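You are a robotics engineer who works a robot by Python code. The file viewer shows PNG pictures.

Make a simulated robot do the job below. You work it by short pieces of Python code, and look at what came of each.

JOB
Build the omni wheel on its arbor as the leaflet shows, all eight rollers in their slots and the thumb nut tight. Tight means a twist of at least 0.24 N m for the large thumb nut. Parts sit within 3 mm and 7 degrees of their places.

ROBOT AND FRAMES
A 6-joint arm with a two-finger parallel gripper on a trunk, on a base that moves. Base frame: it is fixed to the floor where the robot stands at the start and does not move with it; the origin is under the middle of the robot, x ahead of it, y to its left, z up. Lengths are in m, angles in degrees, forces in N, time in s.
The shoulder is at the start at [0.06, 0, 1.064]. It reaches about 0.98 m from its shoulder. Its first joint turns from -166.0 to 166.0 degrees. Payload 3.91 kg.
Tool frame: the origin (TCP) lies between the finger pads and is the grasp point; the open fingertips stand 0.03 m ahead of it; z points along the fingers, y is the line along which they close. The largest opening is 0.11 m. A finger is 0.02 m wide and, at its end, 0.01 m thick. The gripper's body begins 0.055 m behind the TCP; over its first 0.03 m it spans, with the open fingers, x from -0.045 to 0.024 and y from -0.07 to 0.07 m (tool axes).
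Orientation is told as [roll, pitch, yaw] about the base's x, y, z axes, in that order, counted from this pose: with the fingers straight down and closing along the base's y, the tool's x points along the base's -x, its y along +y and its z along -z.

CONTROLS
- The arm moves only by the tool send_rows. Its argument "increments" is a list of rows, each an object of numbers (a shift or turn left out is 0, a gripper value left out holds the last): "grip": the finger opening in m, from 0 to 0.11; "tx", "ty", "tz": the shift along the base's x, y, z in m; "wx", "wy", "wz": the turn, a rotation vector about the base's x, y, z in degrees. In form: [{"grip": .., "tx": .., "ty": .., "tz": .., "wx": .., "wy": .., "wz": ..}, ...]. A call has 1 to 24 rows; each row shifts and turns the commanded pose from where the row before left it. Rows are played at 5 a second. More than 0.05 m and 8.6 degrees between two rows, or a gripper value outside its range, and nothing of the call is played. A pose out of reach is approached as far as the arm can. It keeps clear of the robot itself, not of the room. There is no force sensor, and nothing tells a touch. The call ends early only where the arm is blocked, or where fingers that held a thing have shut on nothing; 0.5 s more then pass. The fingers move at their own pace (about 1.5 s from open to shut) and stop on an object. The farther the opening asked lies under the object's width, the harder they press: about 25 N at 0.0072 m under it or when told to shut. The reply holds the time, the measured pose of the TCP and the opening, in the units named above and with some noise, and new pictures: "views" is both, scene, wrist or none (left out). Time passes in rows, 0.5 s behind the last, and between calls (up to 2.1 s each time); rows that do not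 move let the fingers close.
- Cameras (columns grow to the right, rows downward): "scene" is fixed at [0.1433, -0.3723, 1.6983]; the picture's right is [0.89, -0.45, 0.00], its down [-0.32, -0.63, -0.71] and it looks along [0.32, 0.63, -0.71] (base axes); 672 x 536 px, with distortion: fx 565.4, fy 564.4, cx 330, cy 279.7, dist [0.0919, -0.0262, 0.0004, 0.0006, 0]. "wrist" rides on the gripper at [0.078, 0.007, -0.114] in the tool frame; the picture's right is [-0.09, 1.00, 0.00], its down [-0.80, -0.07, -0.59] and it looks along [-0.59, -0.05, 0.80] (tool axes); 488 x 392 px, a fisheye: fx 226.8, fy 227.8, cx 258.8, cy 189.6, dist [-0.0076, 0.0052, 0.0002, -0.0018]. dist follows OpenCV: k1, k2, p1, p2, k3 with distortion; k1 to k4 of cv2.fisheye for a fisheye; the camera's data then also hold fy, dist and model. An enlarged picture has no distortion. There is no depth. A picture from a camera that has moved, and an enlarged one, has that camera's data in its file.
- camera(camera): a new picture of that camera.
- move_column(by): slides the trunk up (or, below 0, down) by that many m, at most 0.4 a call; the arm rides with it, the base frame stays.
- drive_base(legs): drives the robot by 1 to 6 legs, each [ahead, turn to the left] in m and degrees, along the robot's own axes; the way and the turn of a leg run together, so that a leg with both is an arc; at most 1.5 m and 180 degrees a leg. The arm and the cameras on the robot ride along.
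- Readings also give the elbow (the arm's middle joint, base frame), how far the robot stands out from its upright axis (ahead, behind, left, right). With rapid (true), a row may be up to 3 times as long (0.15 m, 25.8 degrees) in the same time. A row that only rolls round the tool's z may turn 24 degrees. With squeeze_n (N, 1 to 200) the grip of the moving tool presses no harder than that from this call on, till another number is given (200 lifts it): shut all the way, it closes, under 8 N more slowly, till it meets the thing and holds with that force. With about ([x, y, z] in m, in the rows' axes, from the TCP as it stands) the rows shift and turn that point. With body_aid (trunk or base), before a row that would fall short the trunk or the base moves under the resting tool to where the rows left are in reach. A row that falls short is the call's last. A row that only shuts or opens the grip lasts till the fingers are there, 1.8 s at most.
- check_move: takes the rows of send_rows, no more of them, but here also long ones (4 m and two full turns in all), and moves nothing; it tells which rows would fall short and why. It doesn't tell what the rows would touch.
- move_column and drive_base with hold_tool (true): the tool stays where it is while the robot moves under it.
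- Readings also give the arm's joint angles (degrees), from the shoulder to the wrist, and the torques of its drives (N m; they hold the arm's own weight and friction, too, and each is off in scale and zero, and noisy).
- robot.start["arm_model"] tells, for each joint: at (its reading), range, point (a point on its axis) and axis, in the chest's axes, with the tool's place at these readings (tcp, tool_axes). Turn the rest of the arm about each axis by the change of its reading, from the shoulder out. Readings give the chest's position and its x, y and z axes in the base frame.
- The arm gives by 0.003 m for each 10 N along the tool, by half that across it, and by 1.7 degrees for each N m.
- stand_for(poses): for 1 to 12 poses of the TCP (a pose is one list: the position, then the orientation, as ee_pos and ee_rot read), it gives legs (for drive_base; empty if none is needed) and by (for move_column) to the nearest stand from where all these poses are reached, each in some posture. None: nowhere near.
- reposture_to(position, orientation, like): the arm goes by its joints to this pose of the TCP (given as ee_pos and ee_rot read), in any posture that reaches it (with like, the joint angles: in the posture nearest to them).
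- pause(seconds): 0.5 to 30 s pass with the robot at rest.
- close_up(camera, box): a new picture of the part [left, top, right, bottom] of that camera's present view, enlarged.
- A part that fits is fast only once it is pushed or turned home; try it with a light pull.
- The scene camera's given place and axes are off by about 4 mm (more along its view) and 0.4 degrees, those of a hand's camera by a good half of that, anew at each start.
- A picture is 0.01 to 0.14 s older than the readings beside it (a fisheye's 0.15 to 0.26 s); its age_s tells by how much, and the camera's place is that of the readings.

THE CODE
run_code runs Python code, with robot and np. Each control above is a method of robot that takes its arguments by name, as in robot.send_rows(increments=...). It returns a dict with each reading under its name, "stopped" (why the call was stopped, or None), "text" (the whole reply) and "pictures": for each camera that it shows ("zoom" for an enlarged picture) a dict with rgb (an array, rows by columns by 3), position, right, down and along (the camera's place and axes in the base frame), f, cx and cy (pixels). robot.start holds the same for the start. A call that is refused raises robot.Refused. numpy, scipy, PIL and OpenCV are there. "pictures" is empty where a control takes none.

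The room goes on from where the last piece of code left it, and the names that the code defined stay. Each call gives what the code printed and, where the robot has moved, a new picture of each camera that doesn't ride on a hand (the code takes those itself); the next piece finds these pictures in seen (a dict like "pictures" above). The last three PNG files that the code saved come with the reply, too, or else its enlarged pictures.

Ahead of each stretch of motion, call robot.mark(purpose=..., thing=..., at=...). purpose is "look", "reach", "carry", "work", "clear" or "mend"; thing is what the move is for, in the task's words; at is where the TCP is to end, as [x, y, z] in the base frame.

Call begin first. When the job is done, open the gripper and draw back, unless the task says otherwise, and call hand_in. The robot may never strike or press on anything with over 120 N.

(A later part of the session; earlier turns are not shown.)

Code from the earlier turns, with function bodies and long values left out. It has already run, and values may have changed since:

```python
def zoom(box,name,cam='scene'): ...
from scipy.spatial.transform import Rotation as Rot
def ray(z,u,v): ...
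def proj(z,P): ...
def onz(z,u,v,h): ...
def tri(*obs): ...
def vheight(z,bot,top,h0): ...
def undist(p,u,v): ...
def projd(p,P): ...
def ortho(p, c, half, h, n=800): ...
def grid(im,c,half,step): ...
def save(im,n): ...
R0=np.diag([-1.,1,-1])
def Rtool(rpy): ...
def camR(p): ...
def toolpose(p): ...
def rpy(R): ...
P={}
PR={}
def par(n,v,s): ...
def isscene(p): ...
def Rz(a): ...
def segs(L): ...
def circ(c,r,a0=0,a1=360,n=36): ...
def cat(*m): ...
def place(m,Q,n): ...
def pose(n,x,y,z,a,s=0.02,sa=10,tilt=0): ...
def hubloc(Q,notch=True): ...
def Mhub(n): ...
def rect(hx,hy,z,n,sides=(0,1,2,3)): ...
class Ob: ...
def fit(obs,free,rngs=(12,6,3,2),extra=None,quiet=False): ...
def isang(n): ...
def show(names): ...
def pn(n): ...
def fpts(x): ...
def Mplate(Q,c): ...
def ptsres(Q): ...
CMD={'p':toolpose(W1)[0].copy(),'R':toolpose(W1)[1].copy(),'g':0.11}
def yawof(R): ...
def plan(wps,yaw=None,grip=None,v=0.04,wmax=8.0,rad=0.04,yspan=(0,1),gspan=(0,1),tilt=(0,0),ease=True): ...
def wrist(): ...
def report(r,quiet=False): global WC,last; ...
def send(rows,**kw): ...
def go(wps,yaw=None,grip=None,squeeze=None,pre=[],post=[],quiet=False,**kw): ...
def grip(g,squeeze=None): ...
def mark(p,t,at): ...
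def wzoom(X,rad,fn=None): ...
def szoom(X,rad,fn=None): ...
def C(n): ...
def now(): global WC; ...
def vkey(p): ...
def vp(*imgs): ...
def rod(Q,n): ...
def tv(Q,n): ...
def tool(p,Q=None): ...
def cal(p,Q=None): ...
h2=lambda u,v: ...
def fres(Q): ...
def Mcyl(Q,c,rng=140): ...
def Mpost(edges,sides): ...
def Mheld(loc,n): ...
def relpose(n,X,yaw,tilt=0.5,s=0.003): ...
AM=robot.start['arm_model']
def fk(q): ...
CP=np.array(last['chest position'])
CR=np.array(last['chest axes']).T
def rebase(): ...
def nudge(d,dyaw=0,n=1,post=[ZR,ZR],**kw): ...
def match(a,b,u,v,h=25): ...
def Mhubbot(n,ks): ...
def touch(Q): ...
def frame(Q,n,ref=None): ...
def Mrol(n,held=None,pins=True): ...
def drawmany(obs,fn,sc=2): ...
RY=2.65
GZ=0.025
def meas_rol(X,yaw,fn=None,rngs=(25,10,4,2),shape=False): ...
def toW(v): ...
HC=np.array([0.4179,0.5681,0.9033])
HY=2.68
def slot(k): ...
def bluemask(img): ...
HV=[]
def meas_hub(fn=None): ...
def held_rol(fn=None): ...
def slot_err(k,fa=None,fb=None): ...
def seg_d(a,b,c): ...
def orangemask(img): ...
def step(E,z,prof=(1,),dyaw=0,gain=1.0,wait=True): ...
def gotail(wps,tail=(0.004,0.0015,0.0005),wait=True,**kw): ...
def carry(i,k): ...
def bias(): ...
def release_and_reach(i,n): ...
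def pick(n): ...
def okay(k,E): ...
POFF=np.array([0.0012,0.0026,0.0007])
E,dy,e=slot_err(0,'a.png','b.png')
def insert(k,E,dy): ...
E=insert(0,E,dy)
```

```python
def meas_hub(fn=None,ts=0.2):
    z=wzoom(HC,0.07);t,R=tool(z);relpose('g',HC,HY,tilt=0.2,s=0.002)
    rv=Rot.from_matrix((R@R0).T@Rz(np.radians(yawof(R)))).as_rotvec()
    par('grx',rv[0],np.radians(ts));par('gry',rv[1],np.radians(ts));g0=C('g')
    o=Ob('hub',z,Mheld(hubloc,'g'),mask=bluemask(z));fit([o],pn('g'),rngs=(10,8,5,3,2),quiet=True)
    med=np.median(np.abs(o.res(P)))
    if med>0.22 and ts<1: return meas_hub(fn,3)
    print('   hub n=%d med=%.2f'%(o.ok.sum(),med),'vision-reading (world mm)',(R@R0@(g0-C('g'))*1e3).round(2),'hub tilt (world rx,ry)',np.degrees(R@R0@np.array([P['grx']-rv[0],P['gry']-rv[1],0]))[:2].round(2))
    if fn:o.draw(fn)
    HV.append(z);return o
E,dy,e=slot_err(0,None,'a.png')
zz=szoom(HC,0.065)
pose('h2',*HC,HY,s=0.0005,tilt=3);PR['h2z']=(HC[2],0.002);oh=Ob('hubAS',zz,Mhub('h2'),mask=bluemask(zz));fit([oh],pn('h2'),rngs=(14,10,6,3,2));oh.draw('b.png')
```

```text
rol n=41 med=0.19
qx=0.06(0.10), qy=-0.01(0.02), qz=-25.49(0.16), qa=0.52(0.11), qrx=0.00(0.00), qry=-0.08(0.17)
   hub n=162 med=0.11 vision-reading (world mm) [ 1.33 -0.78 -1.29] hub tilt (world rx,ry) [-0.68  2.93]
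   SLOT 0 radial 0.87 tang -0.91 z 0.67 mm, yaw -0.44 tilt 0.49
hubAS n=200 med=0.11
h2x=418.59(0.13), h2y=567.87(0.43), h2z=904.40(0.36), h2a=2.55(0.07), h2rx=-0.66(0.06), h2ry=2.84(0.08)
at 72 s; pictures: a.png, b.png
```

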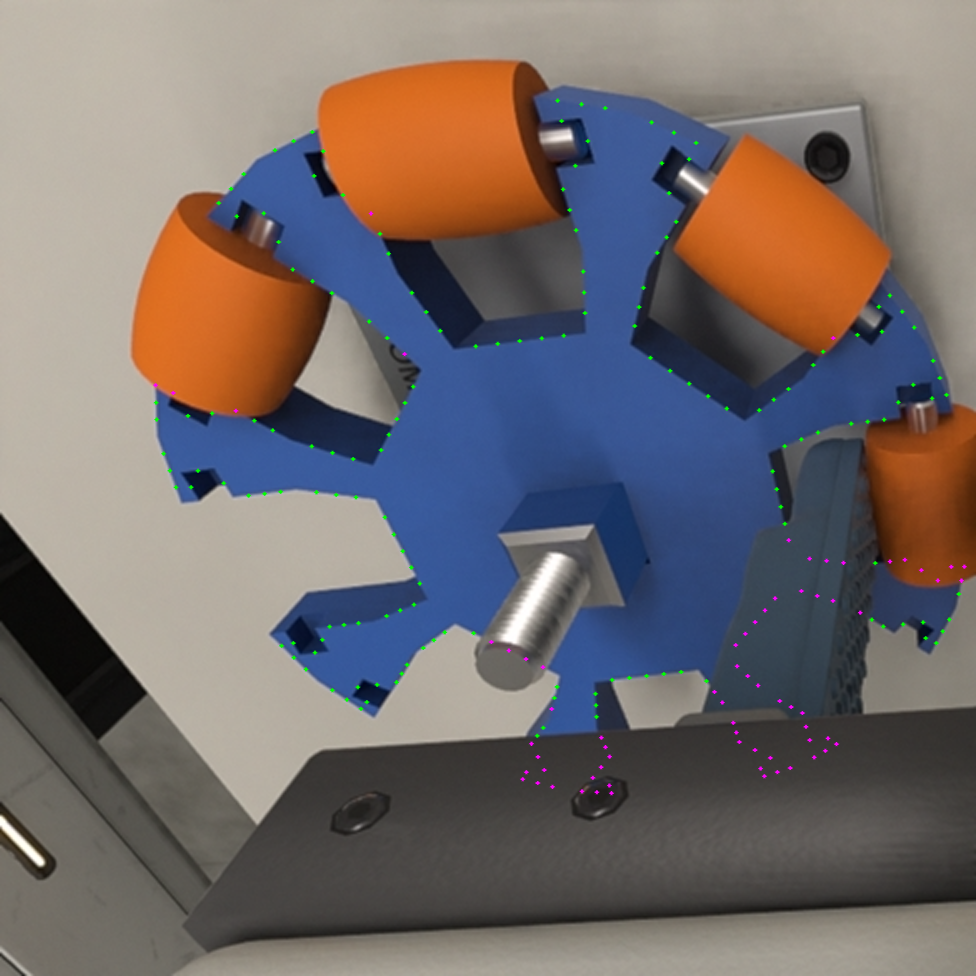

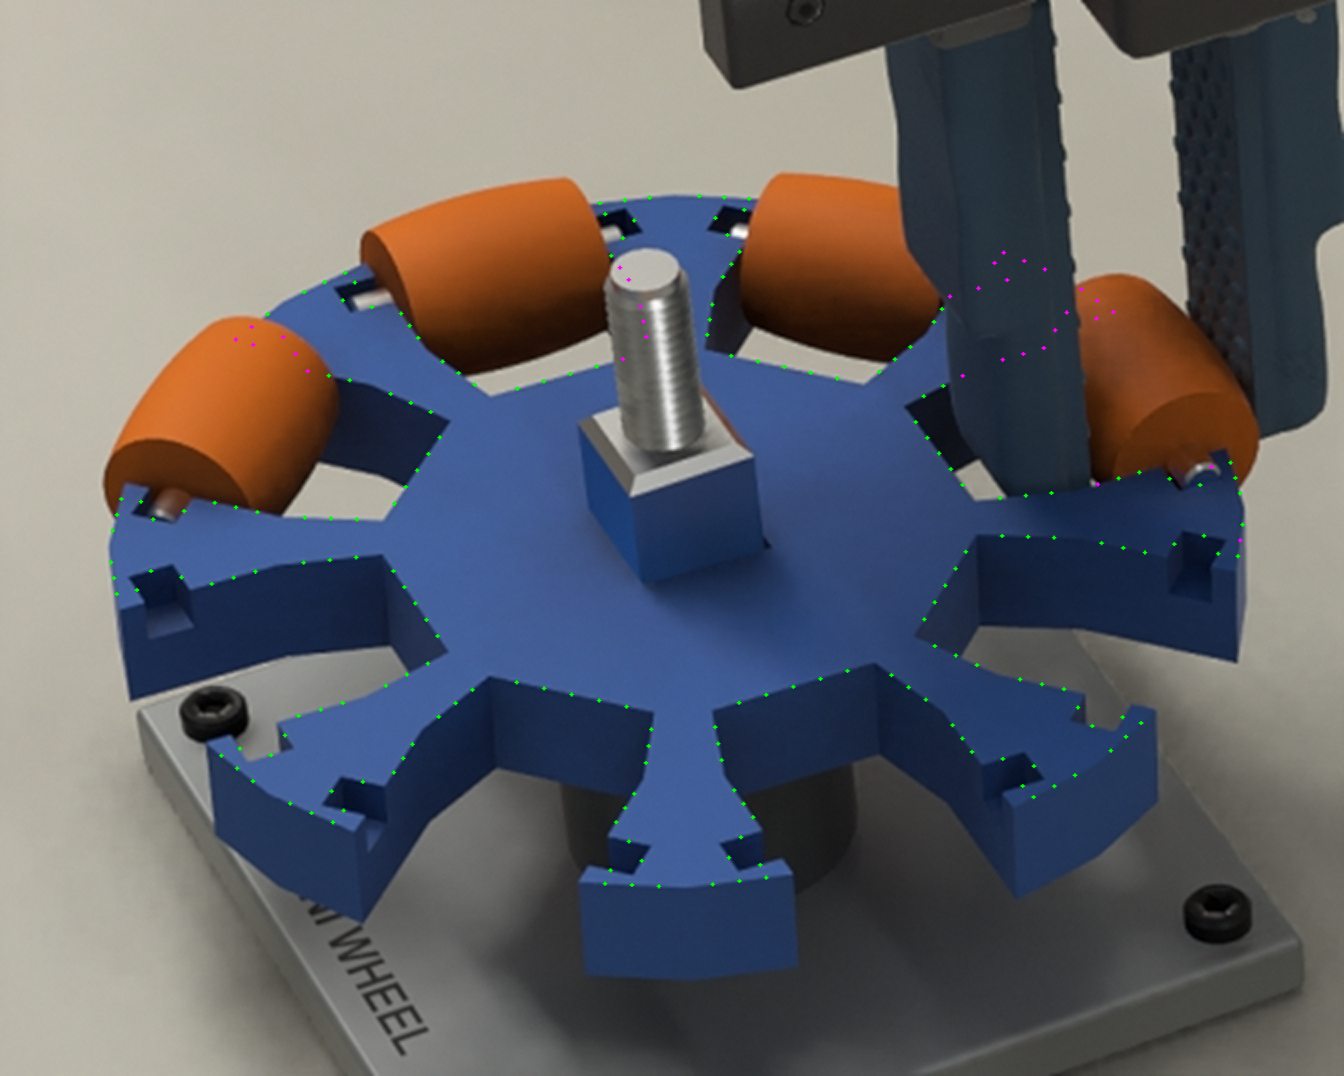

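```python
mark('mend','roller 4 into its notches',slot(0)+[0,0,0.0225])
step(E,E[2],prof=(1,),gain=1.0)
E,dy,e=slot_err(0,'a.png');zz=szoom(HC,0.065,'b.png')
```

```text
t 72.7 stop None cmd [0.4796 0.5731 0.9274] -88.44 | tool [0.4777 0.5716 0.9284] [  0.01   0.04 -88.32] err mm [-1.88 -1.53  1.05] gap 0.0207
   q [-30.9, 26.5, 0.0, 116.5, 0.0, 37.0, 118.3] tau [0.9, -17.84, -0.77, -6.14, -0.01, -0.03, -0.16]
rol n=41 med=0.22
qx=0.03(0.10), qy=-0.01(0.02), qz=-25.45(0.17), qa=0.52(0.11), qrx=0.00(0.00), qry=-0.05(0.17)
   hub n=157 med=0.12 vision-reading (world mm) [ 0.65 -0.64 -2.52] hub tilt (world rx,ry) [-2.83  2.1 ]
   SLOT 0 radial 0.47 tang -0.31 z -0.47 mm, yaw -0.83 tilt 2.73
at 73 s; pictures: scene, a.png, b.png
```

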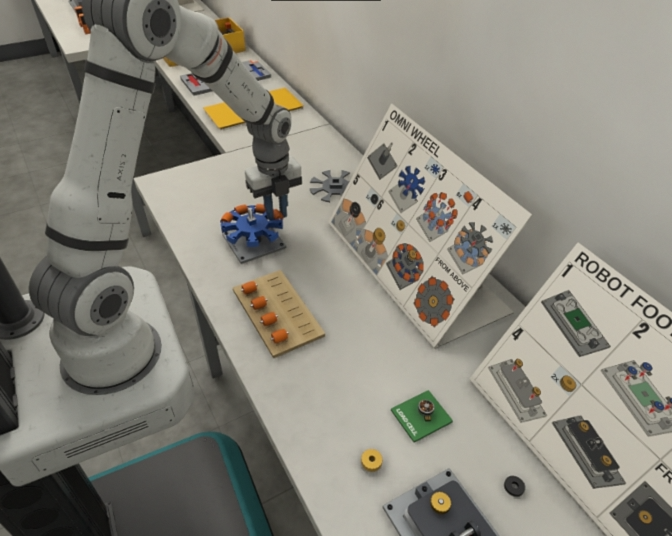

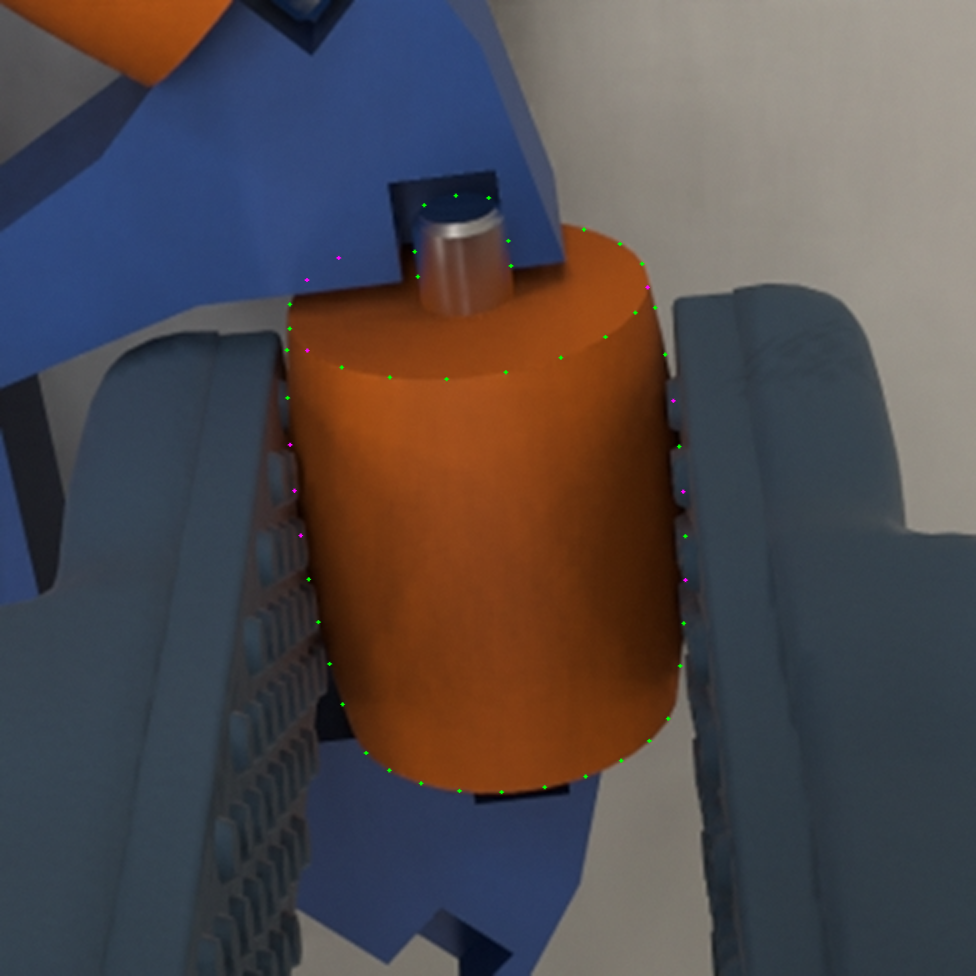

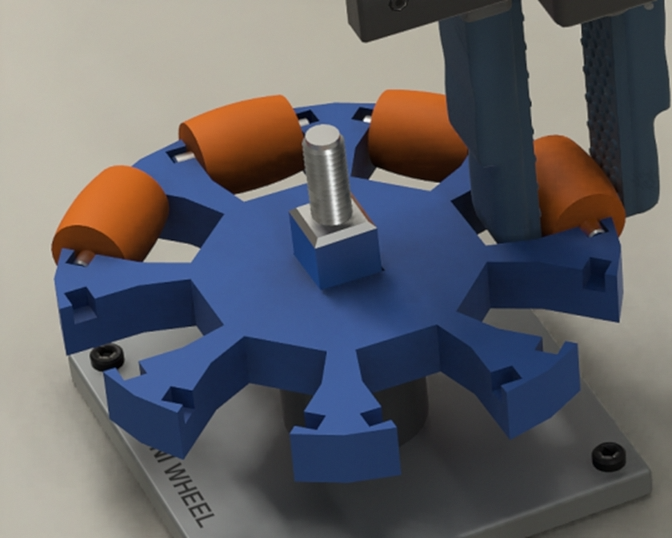

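```python
step(Rz(np.radians(HY))@np.array([0.00065,-0.0002,0]),0,prof=(1,),dyaw=0.7)
E,dy,e=slot_err(0,'a.png');zz=szoom(HC,0.065,'b.png')
```

```text
t 73.7 stop None cmd [0.4789 0.5733 0.9274] -87.74 | tool [0.4764 0.571  0.9278] [ -0.02  -0.05 -87.89] err mm [-2.48 -2.3   0.37] gap 0.0207
   q [-31.0, 26.3, 0.0, 116.6, 0.0, 37.0, 117.8] tau [0.85, -17.57, -0.6, -6.29, -0.02, 0.09, -0.1]
rol n=40 med=0.22
qx=0.03(0.10), qy=-0.00(0.02), qz=-25.44(0.17), qa=0.45(0.11), qrx=0.00(0.00), qry=-0.05(0.18)
   hub n=161 med=0.12 vision-reading (world mm) [ 1.24  0.15 -0.03] hub tilt (world rx,ry) [-0.05  0.06]
   SLOT 0 radial -0.25 tang -0.05 z -0.93 mm, yaw -0.35 tilt -0.05
at 74 s; pictures: scene, a.png, b.png
```

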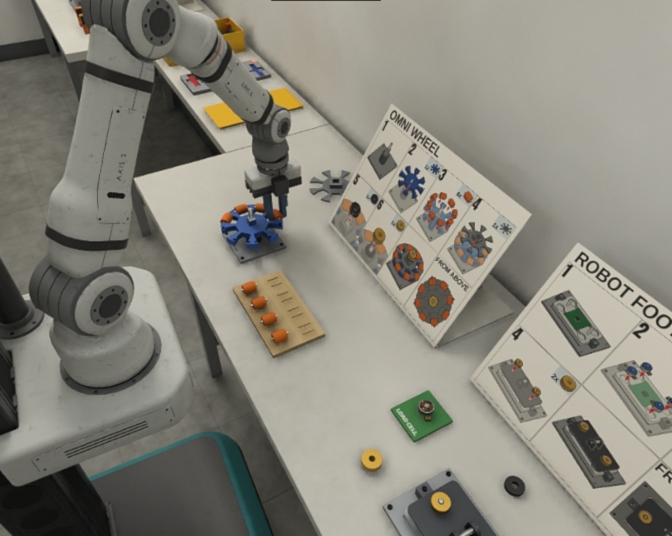

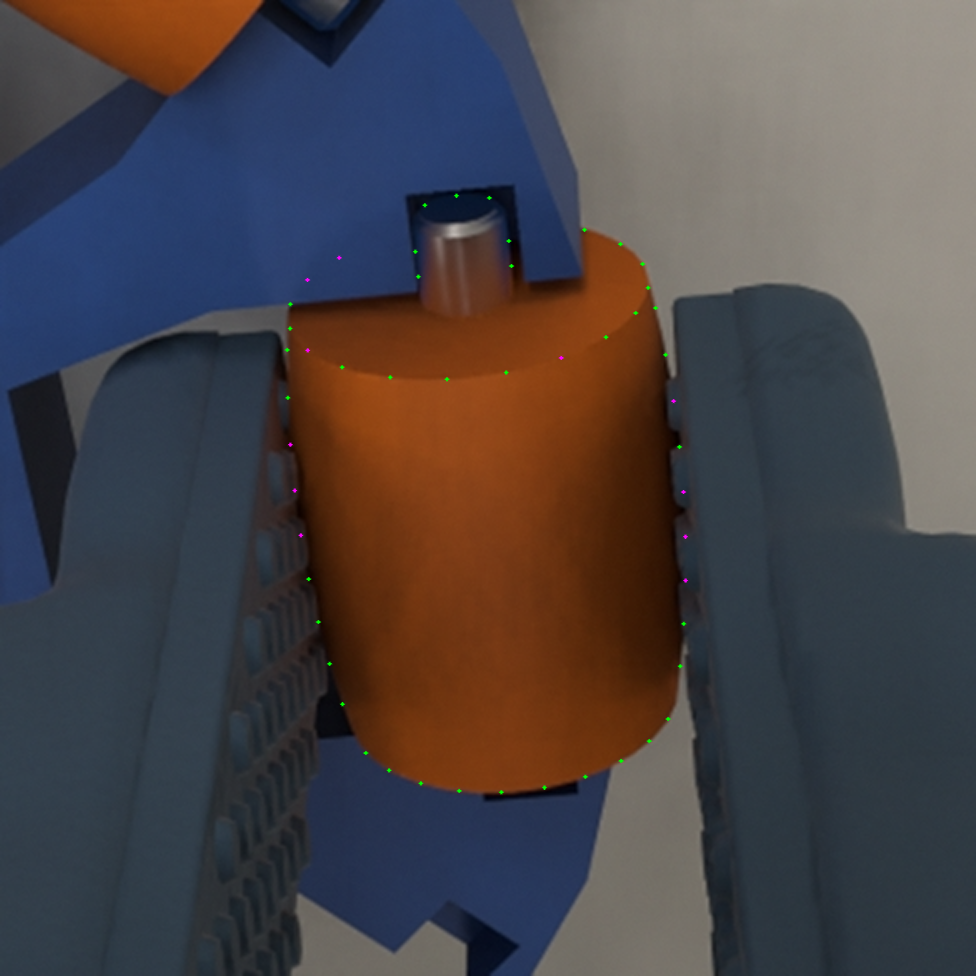

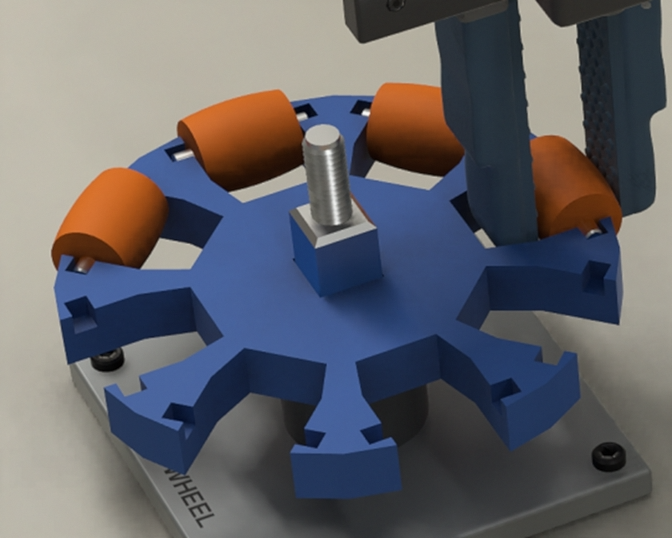

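```python
mark('carry','roller 4 into its slot',slot(0)+[0,0,0.0225])
step(np.array([0,0,E[2]]),-0.0027,wait=False)
release_and_reach(5,'r03');szoom(HC,0.065,'c.png')
pick('r03');carry(5,5)
E,dy,e=slot_err(5,'a.png','b.png')
```

```text
t 74.1 stop None cmd [0.4789 0.5733 0.9256] -87.74 | tool [0.4776 0.5719 0.9269] [ -0.04  -0.05 -87.78] err mm [-1.37 -1.42  1.24] gap 0.0207
   q [-31.0, 26.5, 0.0, 116.6, 0.0, 36.8, 117.8] tau [0.5, -17.13, -0.63, -5.77, -0.08, 0.02, -0.08]
t 79.8 stop None cmd [0.36   0.275  0.8957] 2.65 | tool [0.3596 0.2734 0.8956] [ 0.1  -0.06  2.47] err mm [-0.35 -1.64 -0.11] gap 0.0355
   q [12.4, 14.8, 0.0, 146.8, 0.4, 18.3, -16.2] tau [0.64, -11.7, -0.67, -4.06, -0.03, 0.13, -0.12]
rol n=48 med=0.14
qx=-0.39(0.08), qy=1.04(0.02), qz=-25.63(0.14), qa=0.32(0.10), qrx=0.00(0.00), qry=-0.02(0.18)
   offset cmd-true [0.76 3.62 0.07]
t 80.8 stop None cmd [0.3595 0.276  0.8957] 2.65 | tool [0.3591 0.2736 0.897 ] [ 0.17 -0.11  2.52] err mm [-0.42 -2.44  1.34] gap 0.0206
   q [12.2, 14.9, 0.0, 146.8, 0.4, 18.3, -16.0] tau [0.93, -11.43, -0.59, -3.57, -0.03, 0.11, -0.13]
rol n=43 med=0.17
qx=-0.98(0.09), qy=0.03(0.02), qz=-25.36(0.15), qa=0.38(0.10), qrx=-0.00(0.00), qry=-0.04(0.17)
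t 84.1 stop None cmd [0.3794 0.5251 0.942 ] -42.42 | tool [0.3776 0.5236 0.943 ] [ -0.1   -0.28 -42.05] err mm [-1.84 -1.44  1.03] gap 0.0206
   q [-32.5, 13.5, 0.0, 135.3, -0.5, 31.3, 74.0] tau [0.92, -13.04, -0.62, -5.62, -0.02, 0.12, -0.15]
rol n=42 med=0.15
qx=-0.65(0.08), qy=-0.02(0.02), qz=-25.75(0.14), qa=0.33(0.10), qrx=-0.00(0.00), qry=-0.20(0.16)
   hub n=183 med=0.12 vision-reading (world mm) [ 0.6  -0.58 -1.02] hub tilt (world rx,ry) [ 0.   -0.01]
   SLOT 5 radial -0.00 tang 0.14 z 12.92 mm, yaw 0.30 tilt 0.47
at 84 s; pictures: scene, c.png, a.png, b.png
```

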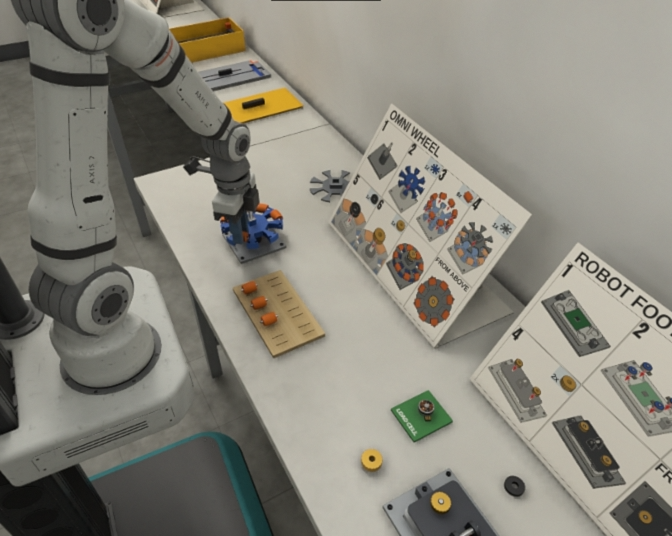

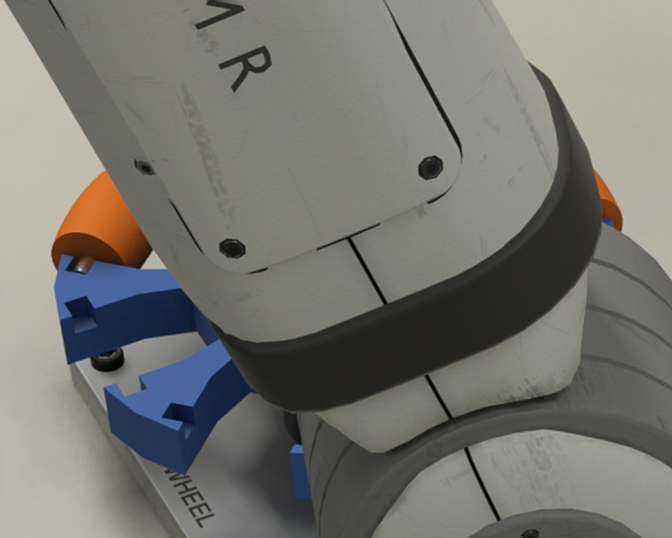

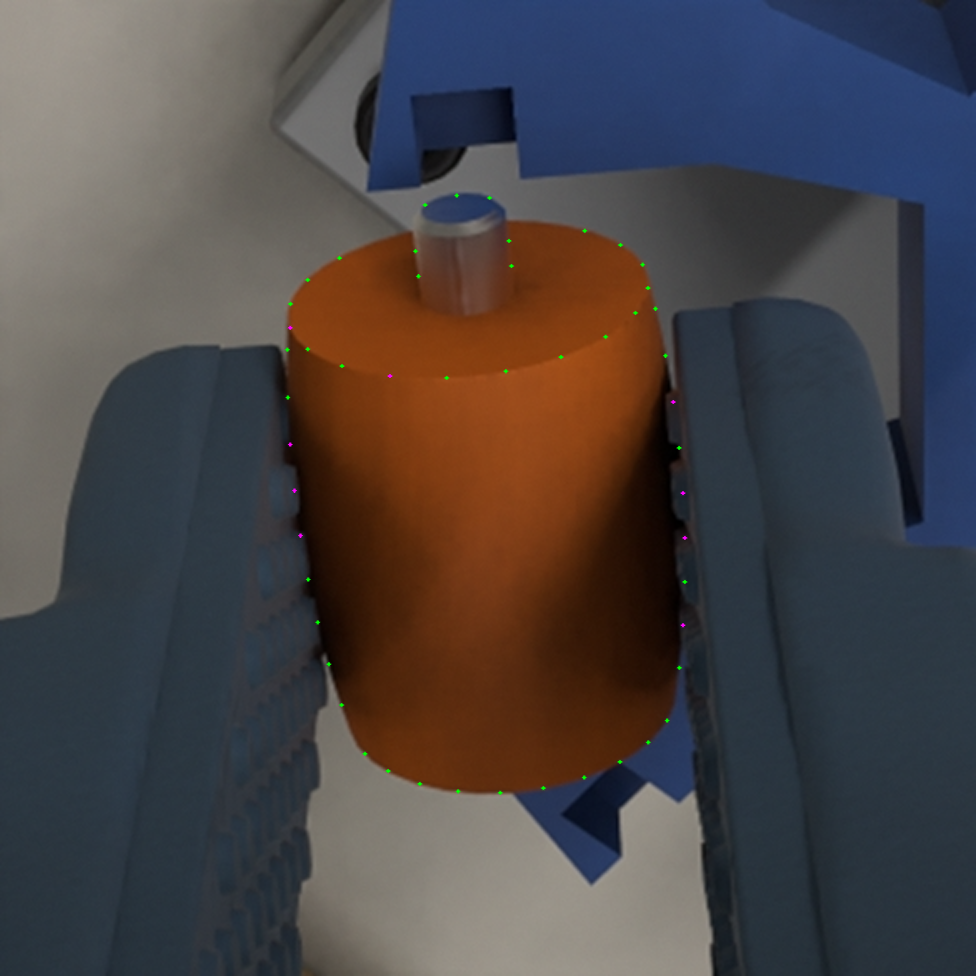

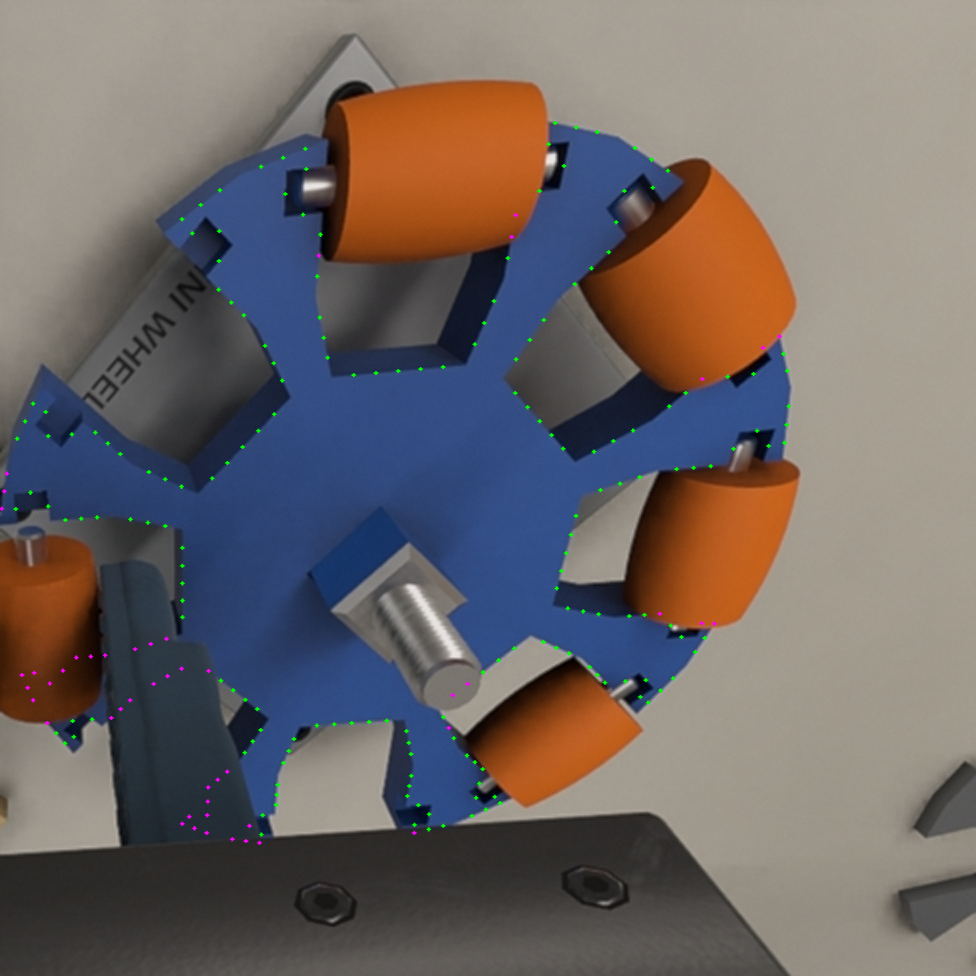

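```python
def insert(k,E,dy):
    for it in range(3):
        if okay(k,E): break
        step(E-bias(),min(E[2],0.0112),prof=(1,1),dyaw=-0.8*dy if abs(dy)>0.5 else 0,gain=0.85);E,dy,e=slot_err(k)
    if not okay(k,E): print('NOT ALIGNED');return E
    step(E-bias(),0.0033,prof=(1.5,4,3),dyaw=-0.8*dy if abs(dy)>0.5 else 0,gain=0.8);E,dy,e=slot_err(k)
    step(E-bias(),-0.0026,prof=(1,2.5,2),dyaw=-0.8*dy if abs(dy)>0.5 else 0,gain=0.8)
    E,dy,e=slot_err(k,'a.png');szoom(slot(k),0.035,'b.png')
    return E
E=insert(5,E,dy)
for n in ('r02','r01','r00'):
    print(robot.stand_for(poses=[list(C(n)+[0,0,GZ])+[0,0,RY]])['text'])
def j4(p,dz):
    w=np.array(p)+[0,0,0.205]-(CP+CR@[0.06,0,dz]);a=np.array(AM['point']);l1=np.linalg.norm(a[3]-a[1]);l2=np.linalg.norm(a[5]-a[3])
    return np.degrees(np.arccos((w@w-l1*l1-l2*l2)/(2*l1*l2)))
for dz in(0,-0.05,-0.07,-0.1): print(dz,[round(j4(C(n)+[0,0,GZ],dz),1) for n in ('r03','r02','r01','r00')],j4([0.68,0.67,1.0],dz),j4([0.572,-0.141,1.0],dz))
```

```text
t 85.4 stop None cmd [0.3793 0.5252 0.9323] -42.42 | tool [0.3765 0.5246 0.9338] [ -0.11  -0.28 -42.01] err mm [-2.72 -0.67  1.46] gap 0.0206
   q [-32.5, 14.7, 0.0, 135.8, -0.5, 29.6, 74.0] tau [0.7, -13.23, -0.47, -5.6, 0.01, 0.13, -0.13]
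rol n=39 med=0.15
qx=-0.66(0.09), qy=-0.01(0.02), qz=-25.74(0.15), qa=0.32(0.10), qrx=0.00(0.00), qry=-0.20(0.17)
   hub n=175 med=0.11 vision-reading (world mm) [ 0.5  -1.95 -1.26] hub tilt (world rx,ry) [0.   0.01]
   SLOT 5 radial 1.10 tang -0.49 z 3.49 mm, yaw 0.28 tilt 0.48
t 86.8 stop None cmd [0.38   0.5257 0.9263] -42.42 | tool [0.3782 0.5241 0.9265] [ -0.14  -0.35 -41.98] err mm [-1.8  -1.65  0.24] gap 0.0206
   q [-32.3, 15.7, 0.0, 135.8, -0.5, 28.6, 73.9] tau [0.64, -13.71, -0.57, -5.14, 0.0, 0.12, -0.15]
rol n=39 med=0.16
qx=-0.68(0.09), qy=-0.00(0.02), qz=-25.70(0.16), qa=0.30(0.10), qrx=0.00(0.00), qry=-0.20(0.16)
   hub n=170 med=0.10 vision-reading (world mm) [ 0.46 -1.73  0.02] hub tilt (world rx,ry) [-0.04 -0.  ]
   SLOT 5 radial 0.20 tang 0.90 z -2.52 mm, yaw 0.27 tilt 0.52
legs: []
by: -0.1
legs: []
by: -0.1
legs: []
by: -0.1
0 [np.float64(135.9), np.float64(137.4), np.float64(137.6), np.float64(136.5)] 49.87260404987396 48.85540622848819
-0.05 [np.float64(134.2), np.float64(135.7), np.float64(135.9), np.float64(134.9)] 45.583961726314456 44.49274689134809
-0.07 [np.float64(133.2), np.float64(134.7), np.float64(134.9), np.float64(133.9)] 43.389631760232724 42.253563905644874
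-0.1 [np.float64(131.3), np.float64(132.7), np.float64(133.0), np.float64(132.0)] 39.46857596392448 38.237423450827905
at 87 s; pictures: scene, a.png, b.png
```

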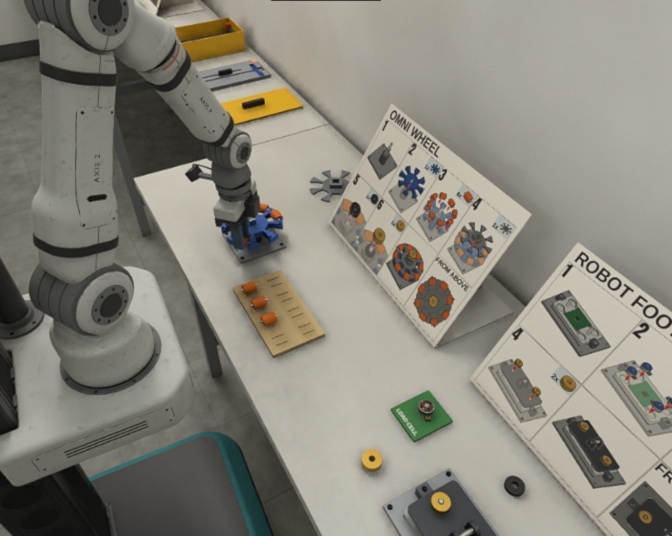

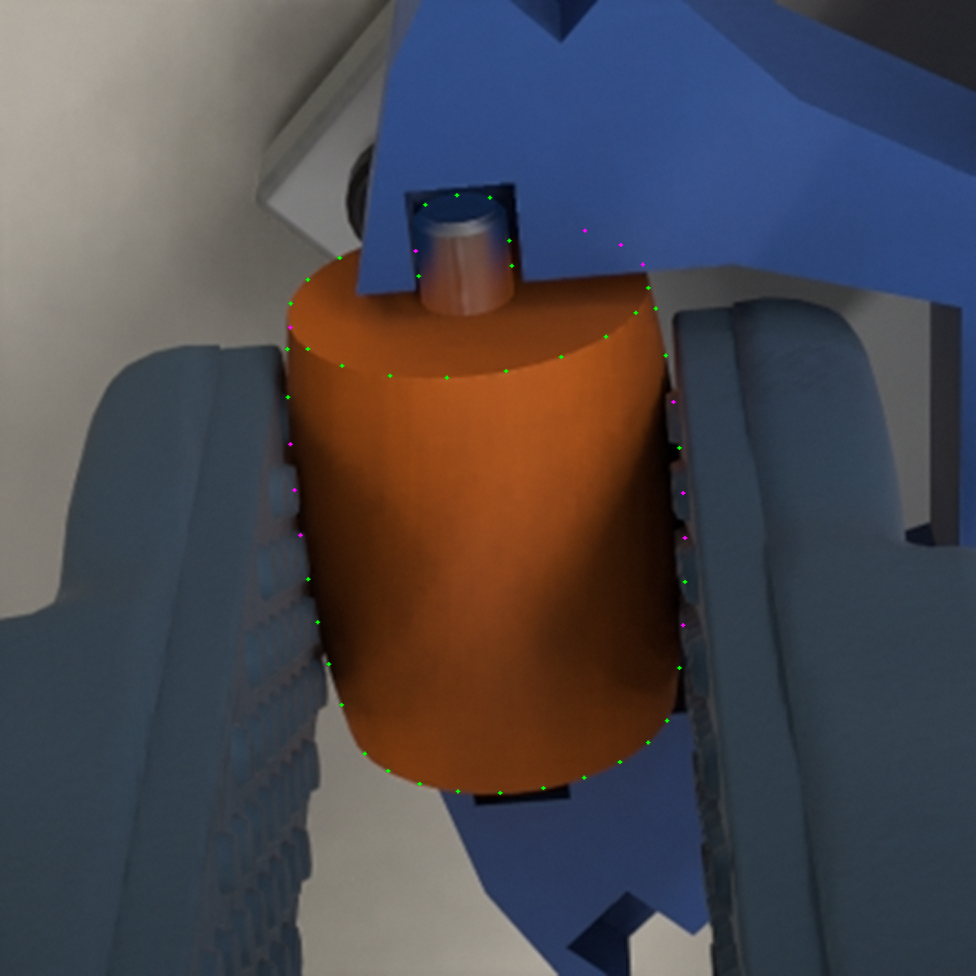

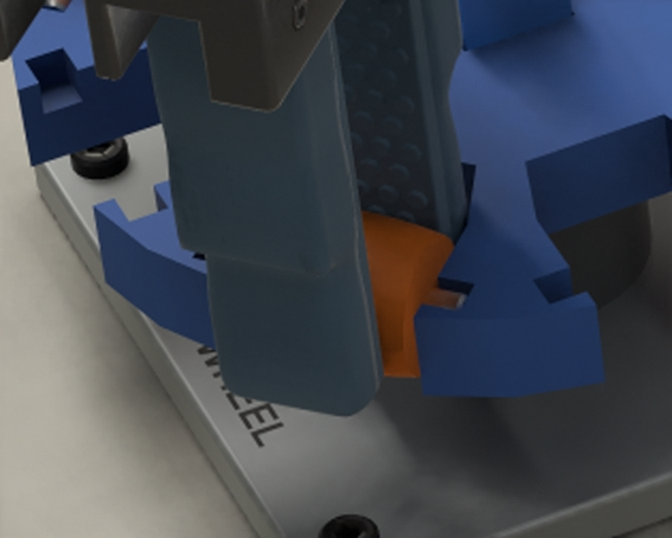

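```python
p=CMD['p'].copy()
mark('clear','roller 5',p)
send([{'grip':0.026}])
g=C('r00')+[0,0,GZ]+POFF
mark('reach','roller 6',g)
rows,pp,RR,yy=plan([[p[0],p[1],0.985],g+[0,0,0.1]],yaw=RY,grip=0.036,gspan=(0.25,1),yspan=(0.2,1),v=0.04,rad=0.025)
print(robot.check_move(increments=rows)['text'])
r=send(rows);CMD.update(p=pp,R=RR,yaw=yy);report(r)
r=robot.move_column(by=-0.08);CMD['p']=CMD['p']-[0,0,0.08];report(r);print(r['chest position'])
o=meas_rol(C('r00'),RY,'a.png')
```

```text
every row is in reach
t 90.0 stop None cmd [0.3532 0.4192 0.9958] 2.65 | tool [0.3524 0.4172 0.9962] [0.1  0.04 2.62] err mm [-0.88 -2.04  0.48] gap 0.0354
   q [-16.6, -1.8, 0.0, 142.8, 0.2, 39.1, 12.9] tau [0.98, -7.54, -0.6, -6.07, 0.04, 0.04, -0.17]
t 91.5 stop None cmd [0.3532 0.4192 0.9158] 2.65 | tool [0.3527 0.4179 0.917 ] [ 0.07 -0.06  2.51] err mm [-0.49 -1.33  1.21] gap 0.0354
   q [-16.6, -1.9, 0.0, 142.7, 0.1, 39.1, 13.0] tau [0.93, -7.75, -0.52, -6.1, -0.03, 0.1, -0.15]
[0.016, 0.3404, 0.9831]
rol n=50 med=0.17
qx=-0.12(0.08), qy=0.15(0.02), qz=-45.91(0.16), qa=0.19(0.10), qrx=-0.00(0.00), qry=-0.19(0.18)
at 91 s; pictures: scene, a.png
```

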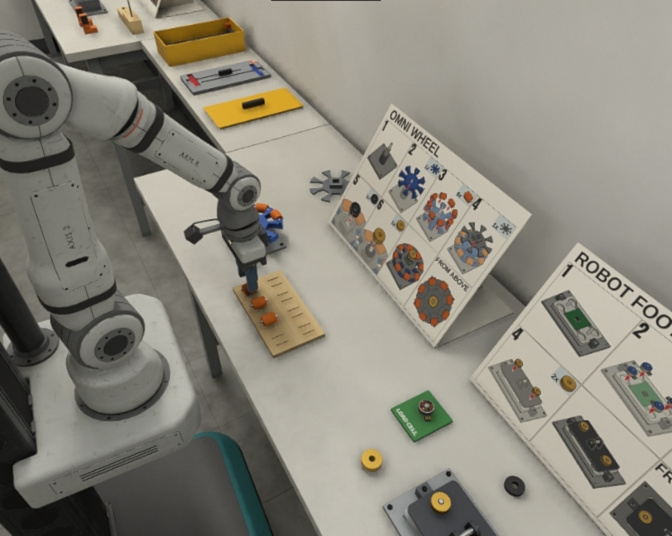

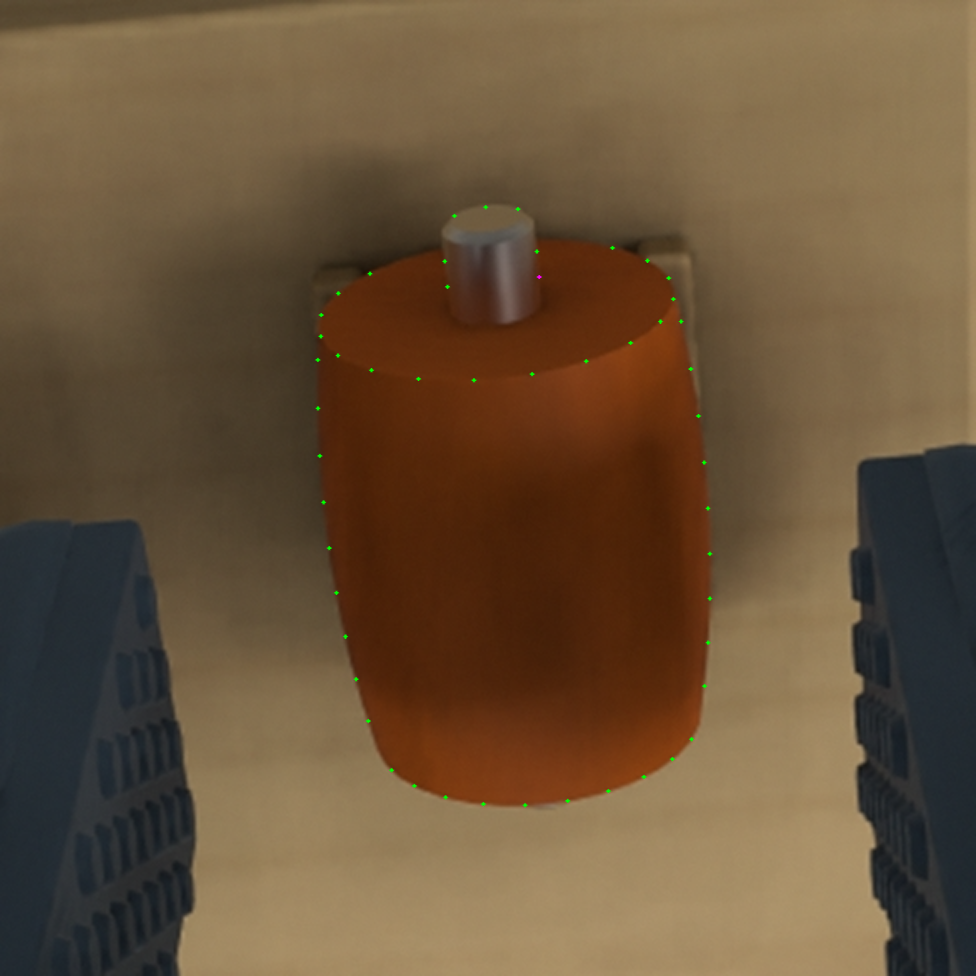

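```python
step(np.array([0,0,0.0209]),0,prof=(6,9,4.5,1.4))
o=meas_rol(C('r00'),RY)
pick('r00');OFF=np.array([0.0015,0.0021,-0.0002]);carry(6,4)
E,dy,e=slot_err(4,'a.png','b.png')
```

```text
t 93.0 stop None cmd [0.3532 0.4192 0.8949] 2.65 | tool [0.3531 0.4174 0.8969] [ 0.07 -0.02  2.63] err mm [-0.17 -1.77  2.06] gap 0.0354
   q [-16.4, 0.9, 0.0, 144.0, 0.2, 35.1, 12.7] tau [0.91, -8.51, -0.63, -5.81, -0.02, 0.12, -0.12]
rol n=48 med=0.15
qx=-0.74(0.08), qy=1.43(0.02), qz=-25.93(0.14), qa=0.22(0.10), qrx=0.00(0.00), qry=-0.25(0.18)
t 93.9 stop None cmd [0.3524 0.4206 0.8949] 2.65 | tool [0.3516 0.4171 0.8974] [-0.06  0.02  2.52] err mm [-0.82 -3.49  2.53] gap 0.0206
   q [-16.6, 1.0, 0.0, 144.1, 0.1, 35.0, 12.9] tau [0.82, -8.37, -0.69, -5.61, 0.04, 0.1, -0.16]
rol n=45 med=0.13
qx=-0.33(0.09), qy=0.01(0.02), qz=-25.14(0.15), qa=0.16(0.10), qrx=0.00(0.00), qry=-0.21(0.16)
t 98.4 stop None cmd [0.3594 0.5671 0.9417] -87.42 | tool [0.359  0.5651 0.9428] [ -0.28  -0.1  -87.05] err mm [-0.4  -1.94  1.02] gap 0.0206
   q [-39.3, 4.9, 0.0, 129.3, 0.1, 46.0, 125.4] tau [0.62, -11.23, -0.35, -6.9, 0.02, 0.11, -0.12]
rol n=41 med=0.19
qx=-0.26(0.09), qy=0.04(0.02), qz=-25.20(0.15), qa=0.22(0.11), qrx=0.00(0.00), qry=-0.19(0.19)
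   hub n=182 med=0.11 vision-reading (world mm) [ 0.33 -1.42 -0.02] hub tilt (world rx,ry) [-0.01  0.01]
   SLOT 4 radial -1.26 tang 0.88 z 14.24 mm, yaw -0.06 tilt 0.27
at 98 s; pictures: scene, a.png, b.png
```

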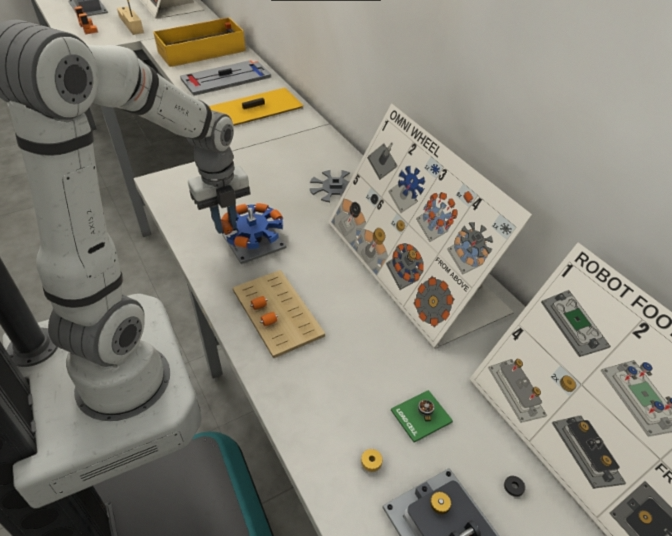

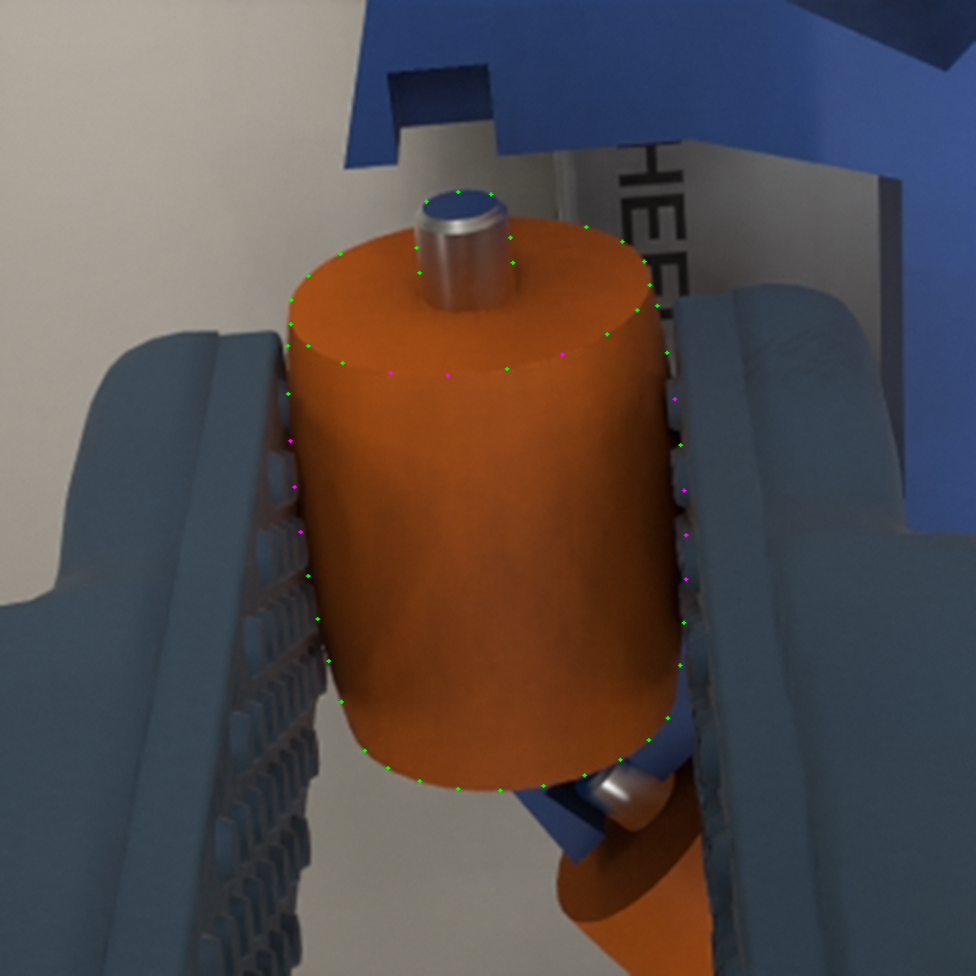

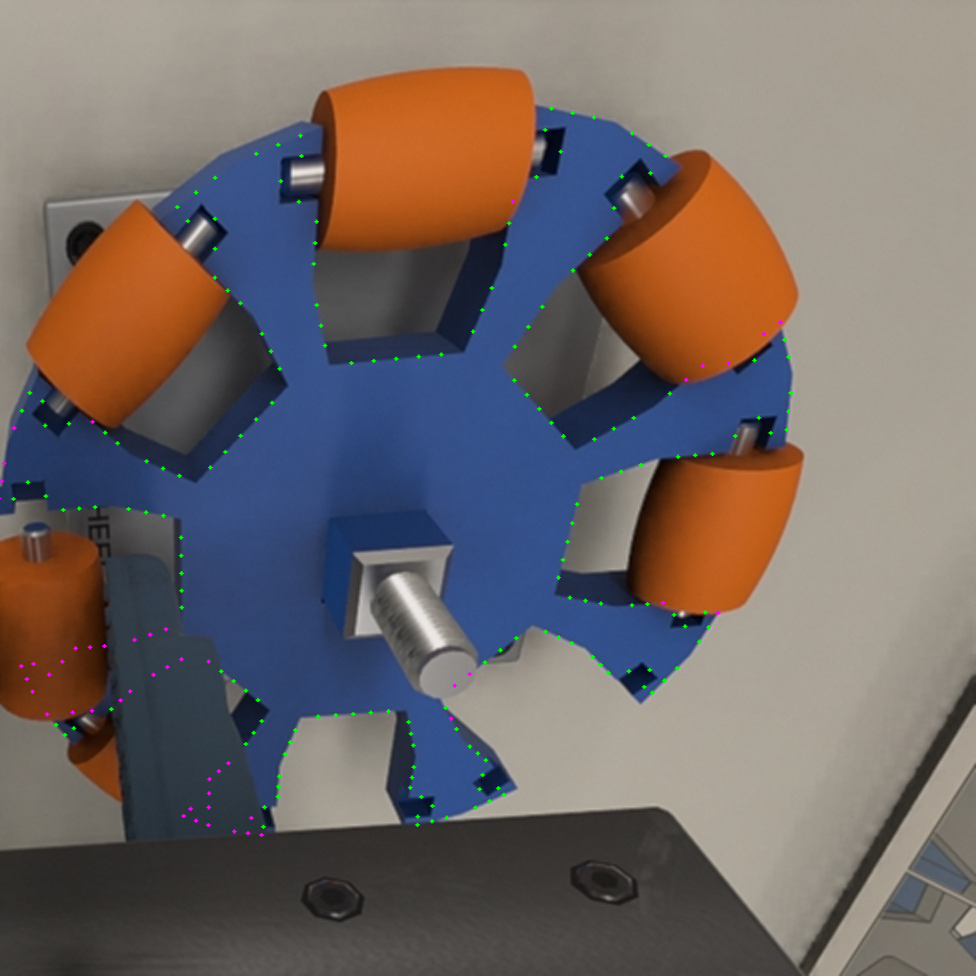

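```python
E=insert(4,E,dy)
```

```text
t 99.6 stop None cmd [0.3583 0.5678 0.9387] -87.42 | tool [0.3569 0.5668 0.9387] [ -0.24  -0.15 -87.12] err mm [-1.38 -0.99  0.03] gap 0.0206
   q [-39.8, 5.3, 0.0, 129.6, 0.1, 45.4, 125.8] tau [0.87, -11.61, -0.8, -7.13, -0.02, 0.1, -0.13]
rol n=41 med=0.18
qx=-0.22(0.09), qy=0.03(0.02), qz=-25.26(0.15), qa=0.20(0.11), qrx=-0.00(0.00), qry=-0.23(0.19)
   hub n=177 med=0.12 vision-reading (world mm) [ 0.78 -0.51  0.26] hub tilt (world rx,ry) [-0.02  0.  ]
   SLOT 4 radial 0.22 tang -1.68 z 10.45 mm, yaw -0.08 tilt 0.36
t 100.6 stop None cmd [0.3585 0.5664 0.9387] -87.42 | tool [0.3576 0.5658 0.94  ] [ -0.21  -0.09 -87.17] err mm [-0.95 -0.69  1.34] gap 0.0206
   q [-39.5, 5.2, 0.0, 129.8, 0.1, 45.3, 125.6] tau [0.57, -10.91, -0.96, -6.96, 0.0, 0.09, -0.11]
rol n=42 med=0.17
qx=-0.22(0.09), qy=0.03(0.02), qz=-25.27(0.15), qa=0.22(0.11), qrx=0.00(0.00), qry=-0.25(0.18)
   hub n=179 med=0.13 vision-reading (world mm) [ 0.21 -1.69 -1.19] hub tilt (world rx,ry) [ 0.01 -0.02]
   SLOT 4 radial 0.22 tang 0.61 z 10.31 mm, yaw -0.04 tilt 0.34
t 102.0 stop None cmd [0.3587 0.567  0.9317] -87.42 | tool [0.3578 0.565  0.9332] [ -0.29  -0.27 -87.05] err mm [-0.89 -1.99  1.5 ] gap 0.0206
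   q [-39.5, 5.9, 0.0, 130.2, 0.1, 44.2, 125.6] tau [0.9, -11.46, -0.65, -7.02, -0.02, 0.07, -0.13]
rol n=42 med=0.21
qx=-0.24(0.09), qy=0.03(0.02), qz=-25.23(0.16), qa=0.19(0.10), qrx=-0.00(0.00), qry=-0.27(0.17)
   hub n=169 med=0.11 vision-reading (world mm) [ 0.23 -0.69 -0.68] hub tilt (world rx,ry) [-0.07  0.02]
   SLOT 4 radial 0.01 tang 0.31 z 3.96 mm, yaw -0.08 tilt 0.46
t 103.5 stop None cmd [0.3586 0.5673 0.9251] -87.42 | tool [0.3553 0.5659 0.9266] [ -0.26  -0.13 -87.06] err mm [-3.35 -1.42  1.47] gap 0.0206
   q [-39.6, 6.5, 0.0, 130.7, 0.1, 43.0, 125.6] tau [1.08, -11.36, -0.6, -6.39, -0.04, 0.31, -0.12]
rol n=35 med=0.19
qx=-0.22(0.12), qy=0.04(0.03), qz=-25.22(0.19), qa=0.25(0.12), qrx=0.00(0.00), qry=-0.38(0.17)
   hub n=166 med=0.12 vision-reading (world mm) [ 2.27 -0.8  -0.87] hub tilt (world rx,ry) [-0.05 -0.08]
   SLOT 4 radial 0.38 tang -0.51 z -2.69 mm, yaw -0.02 tilt 0.46
at 103 s; pictures: scene, a.png, b.png
```

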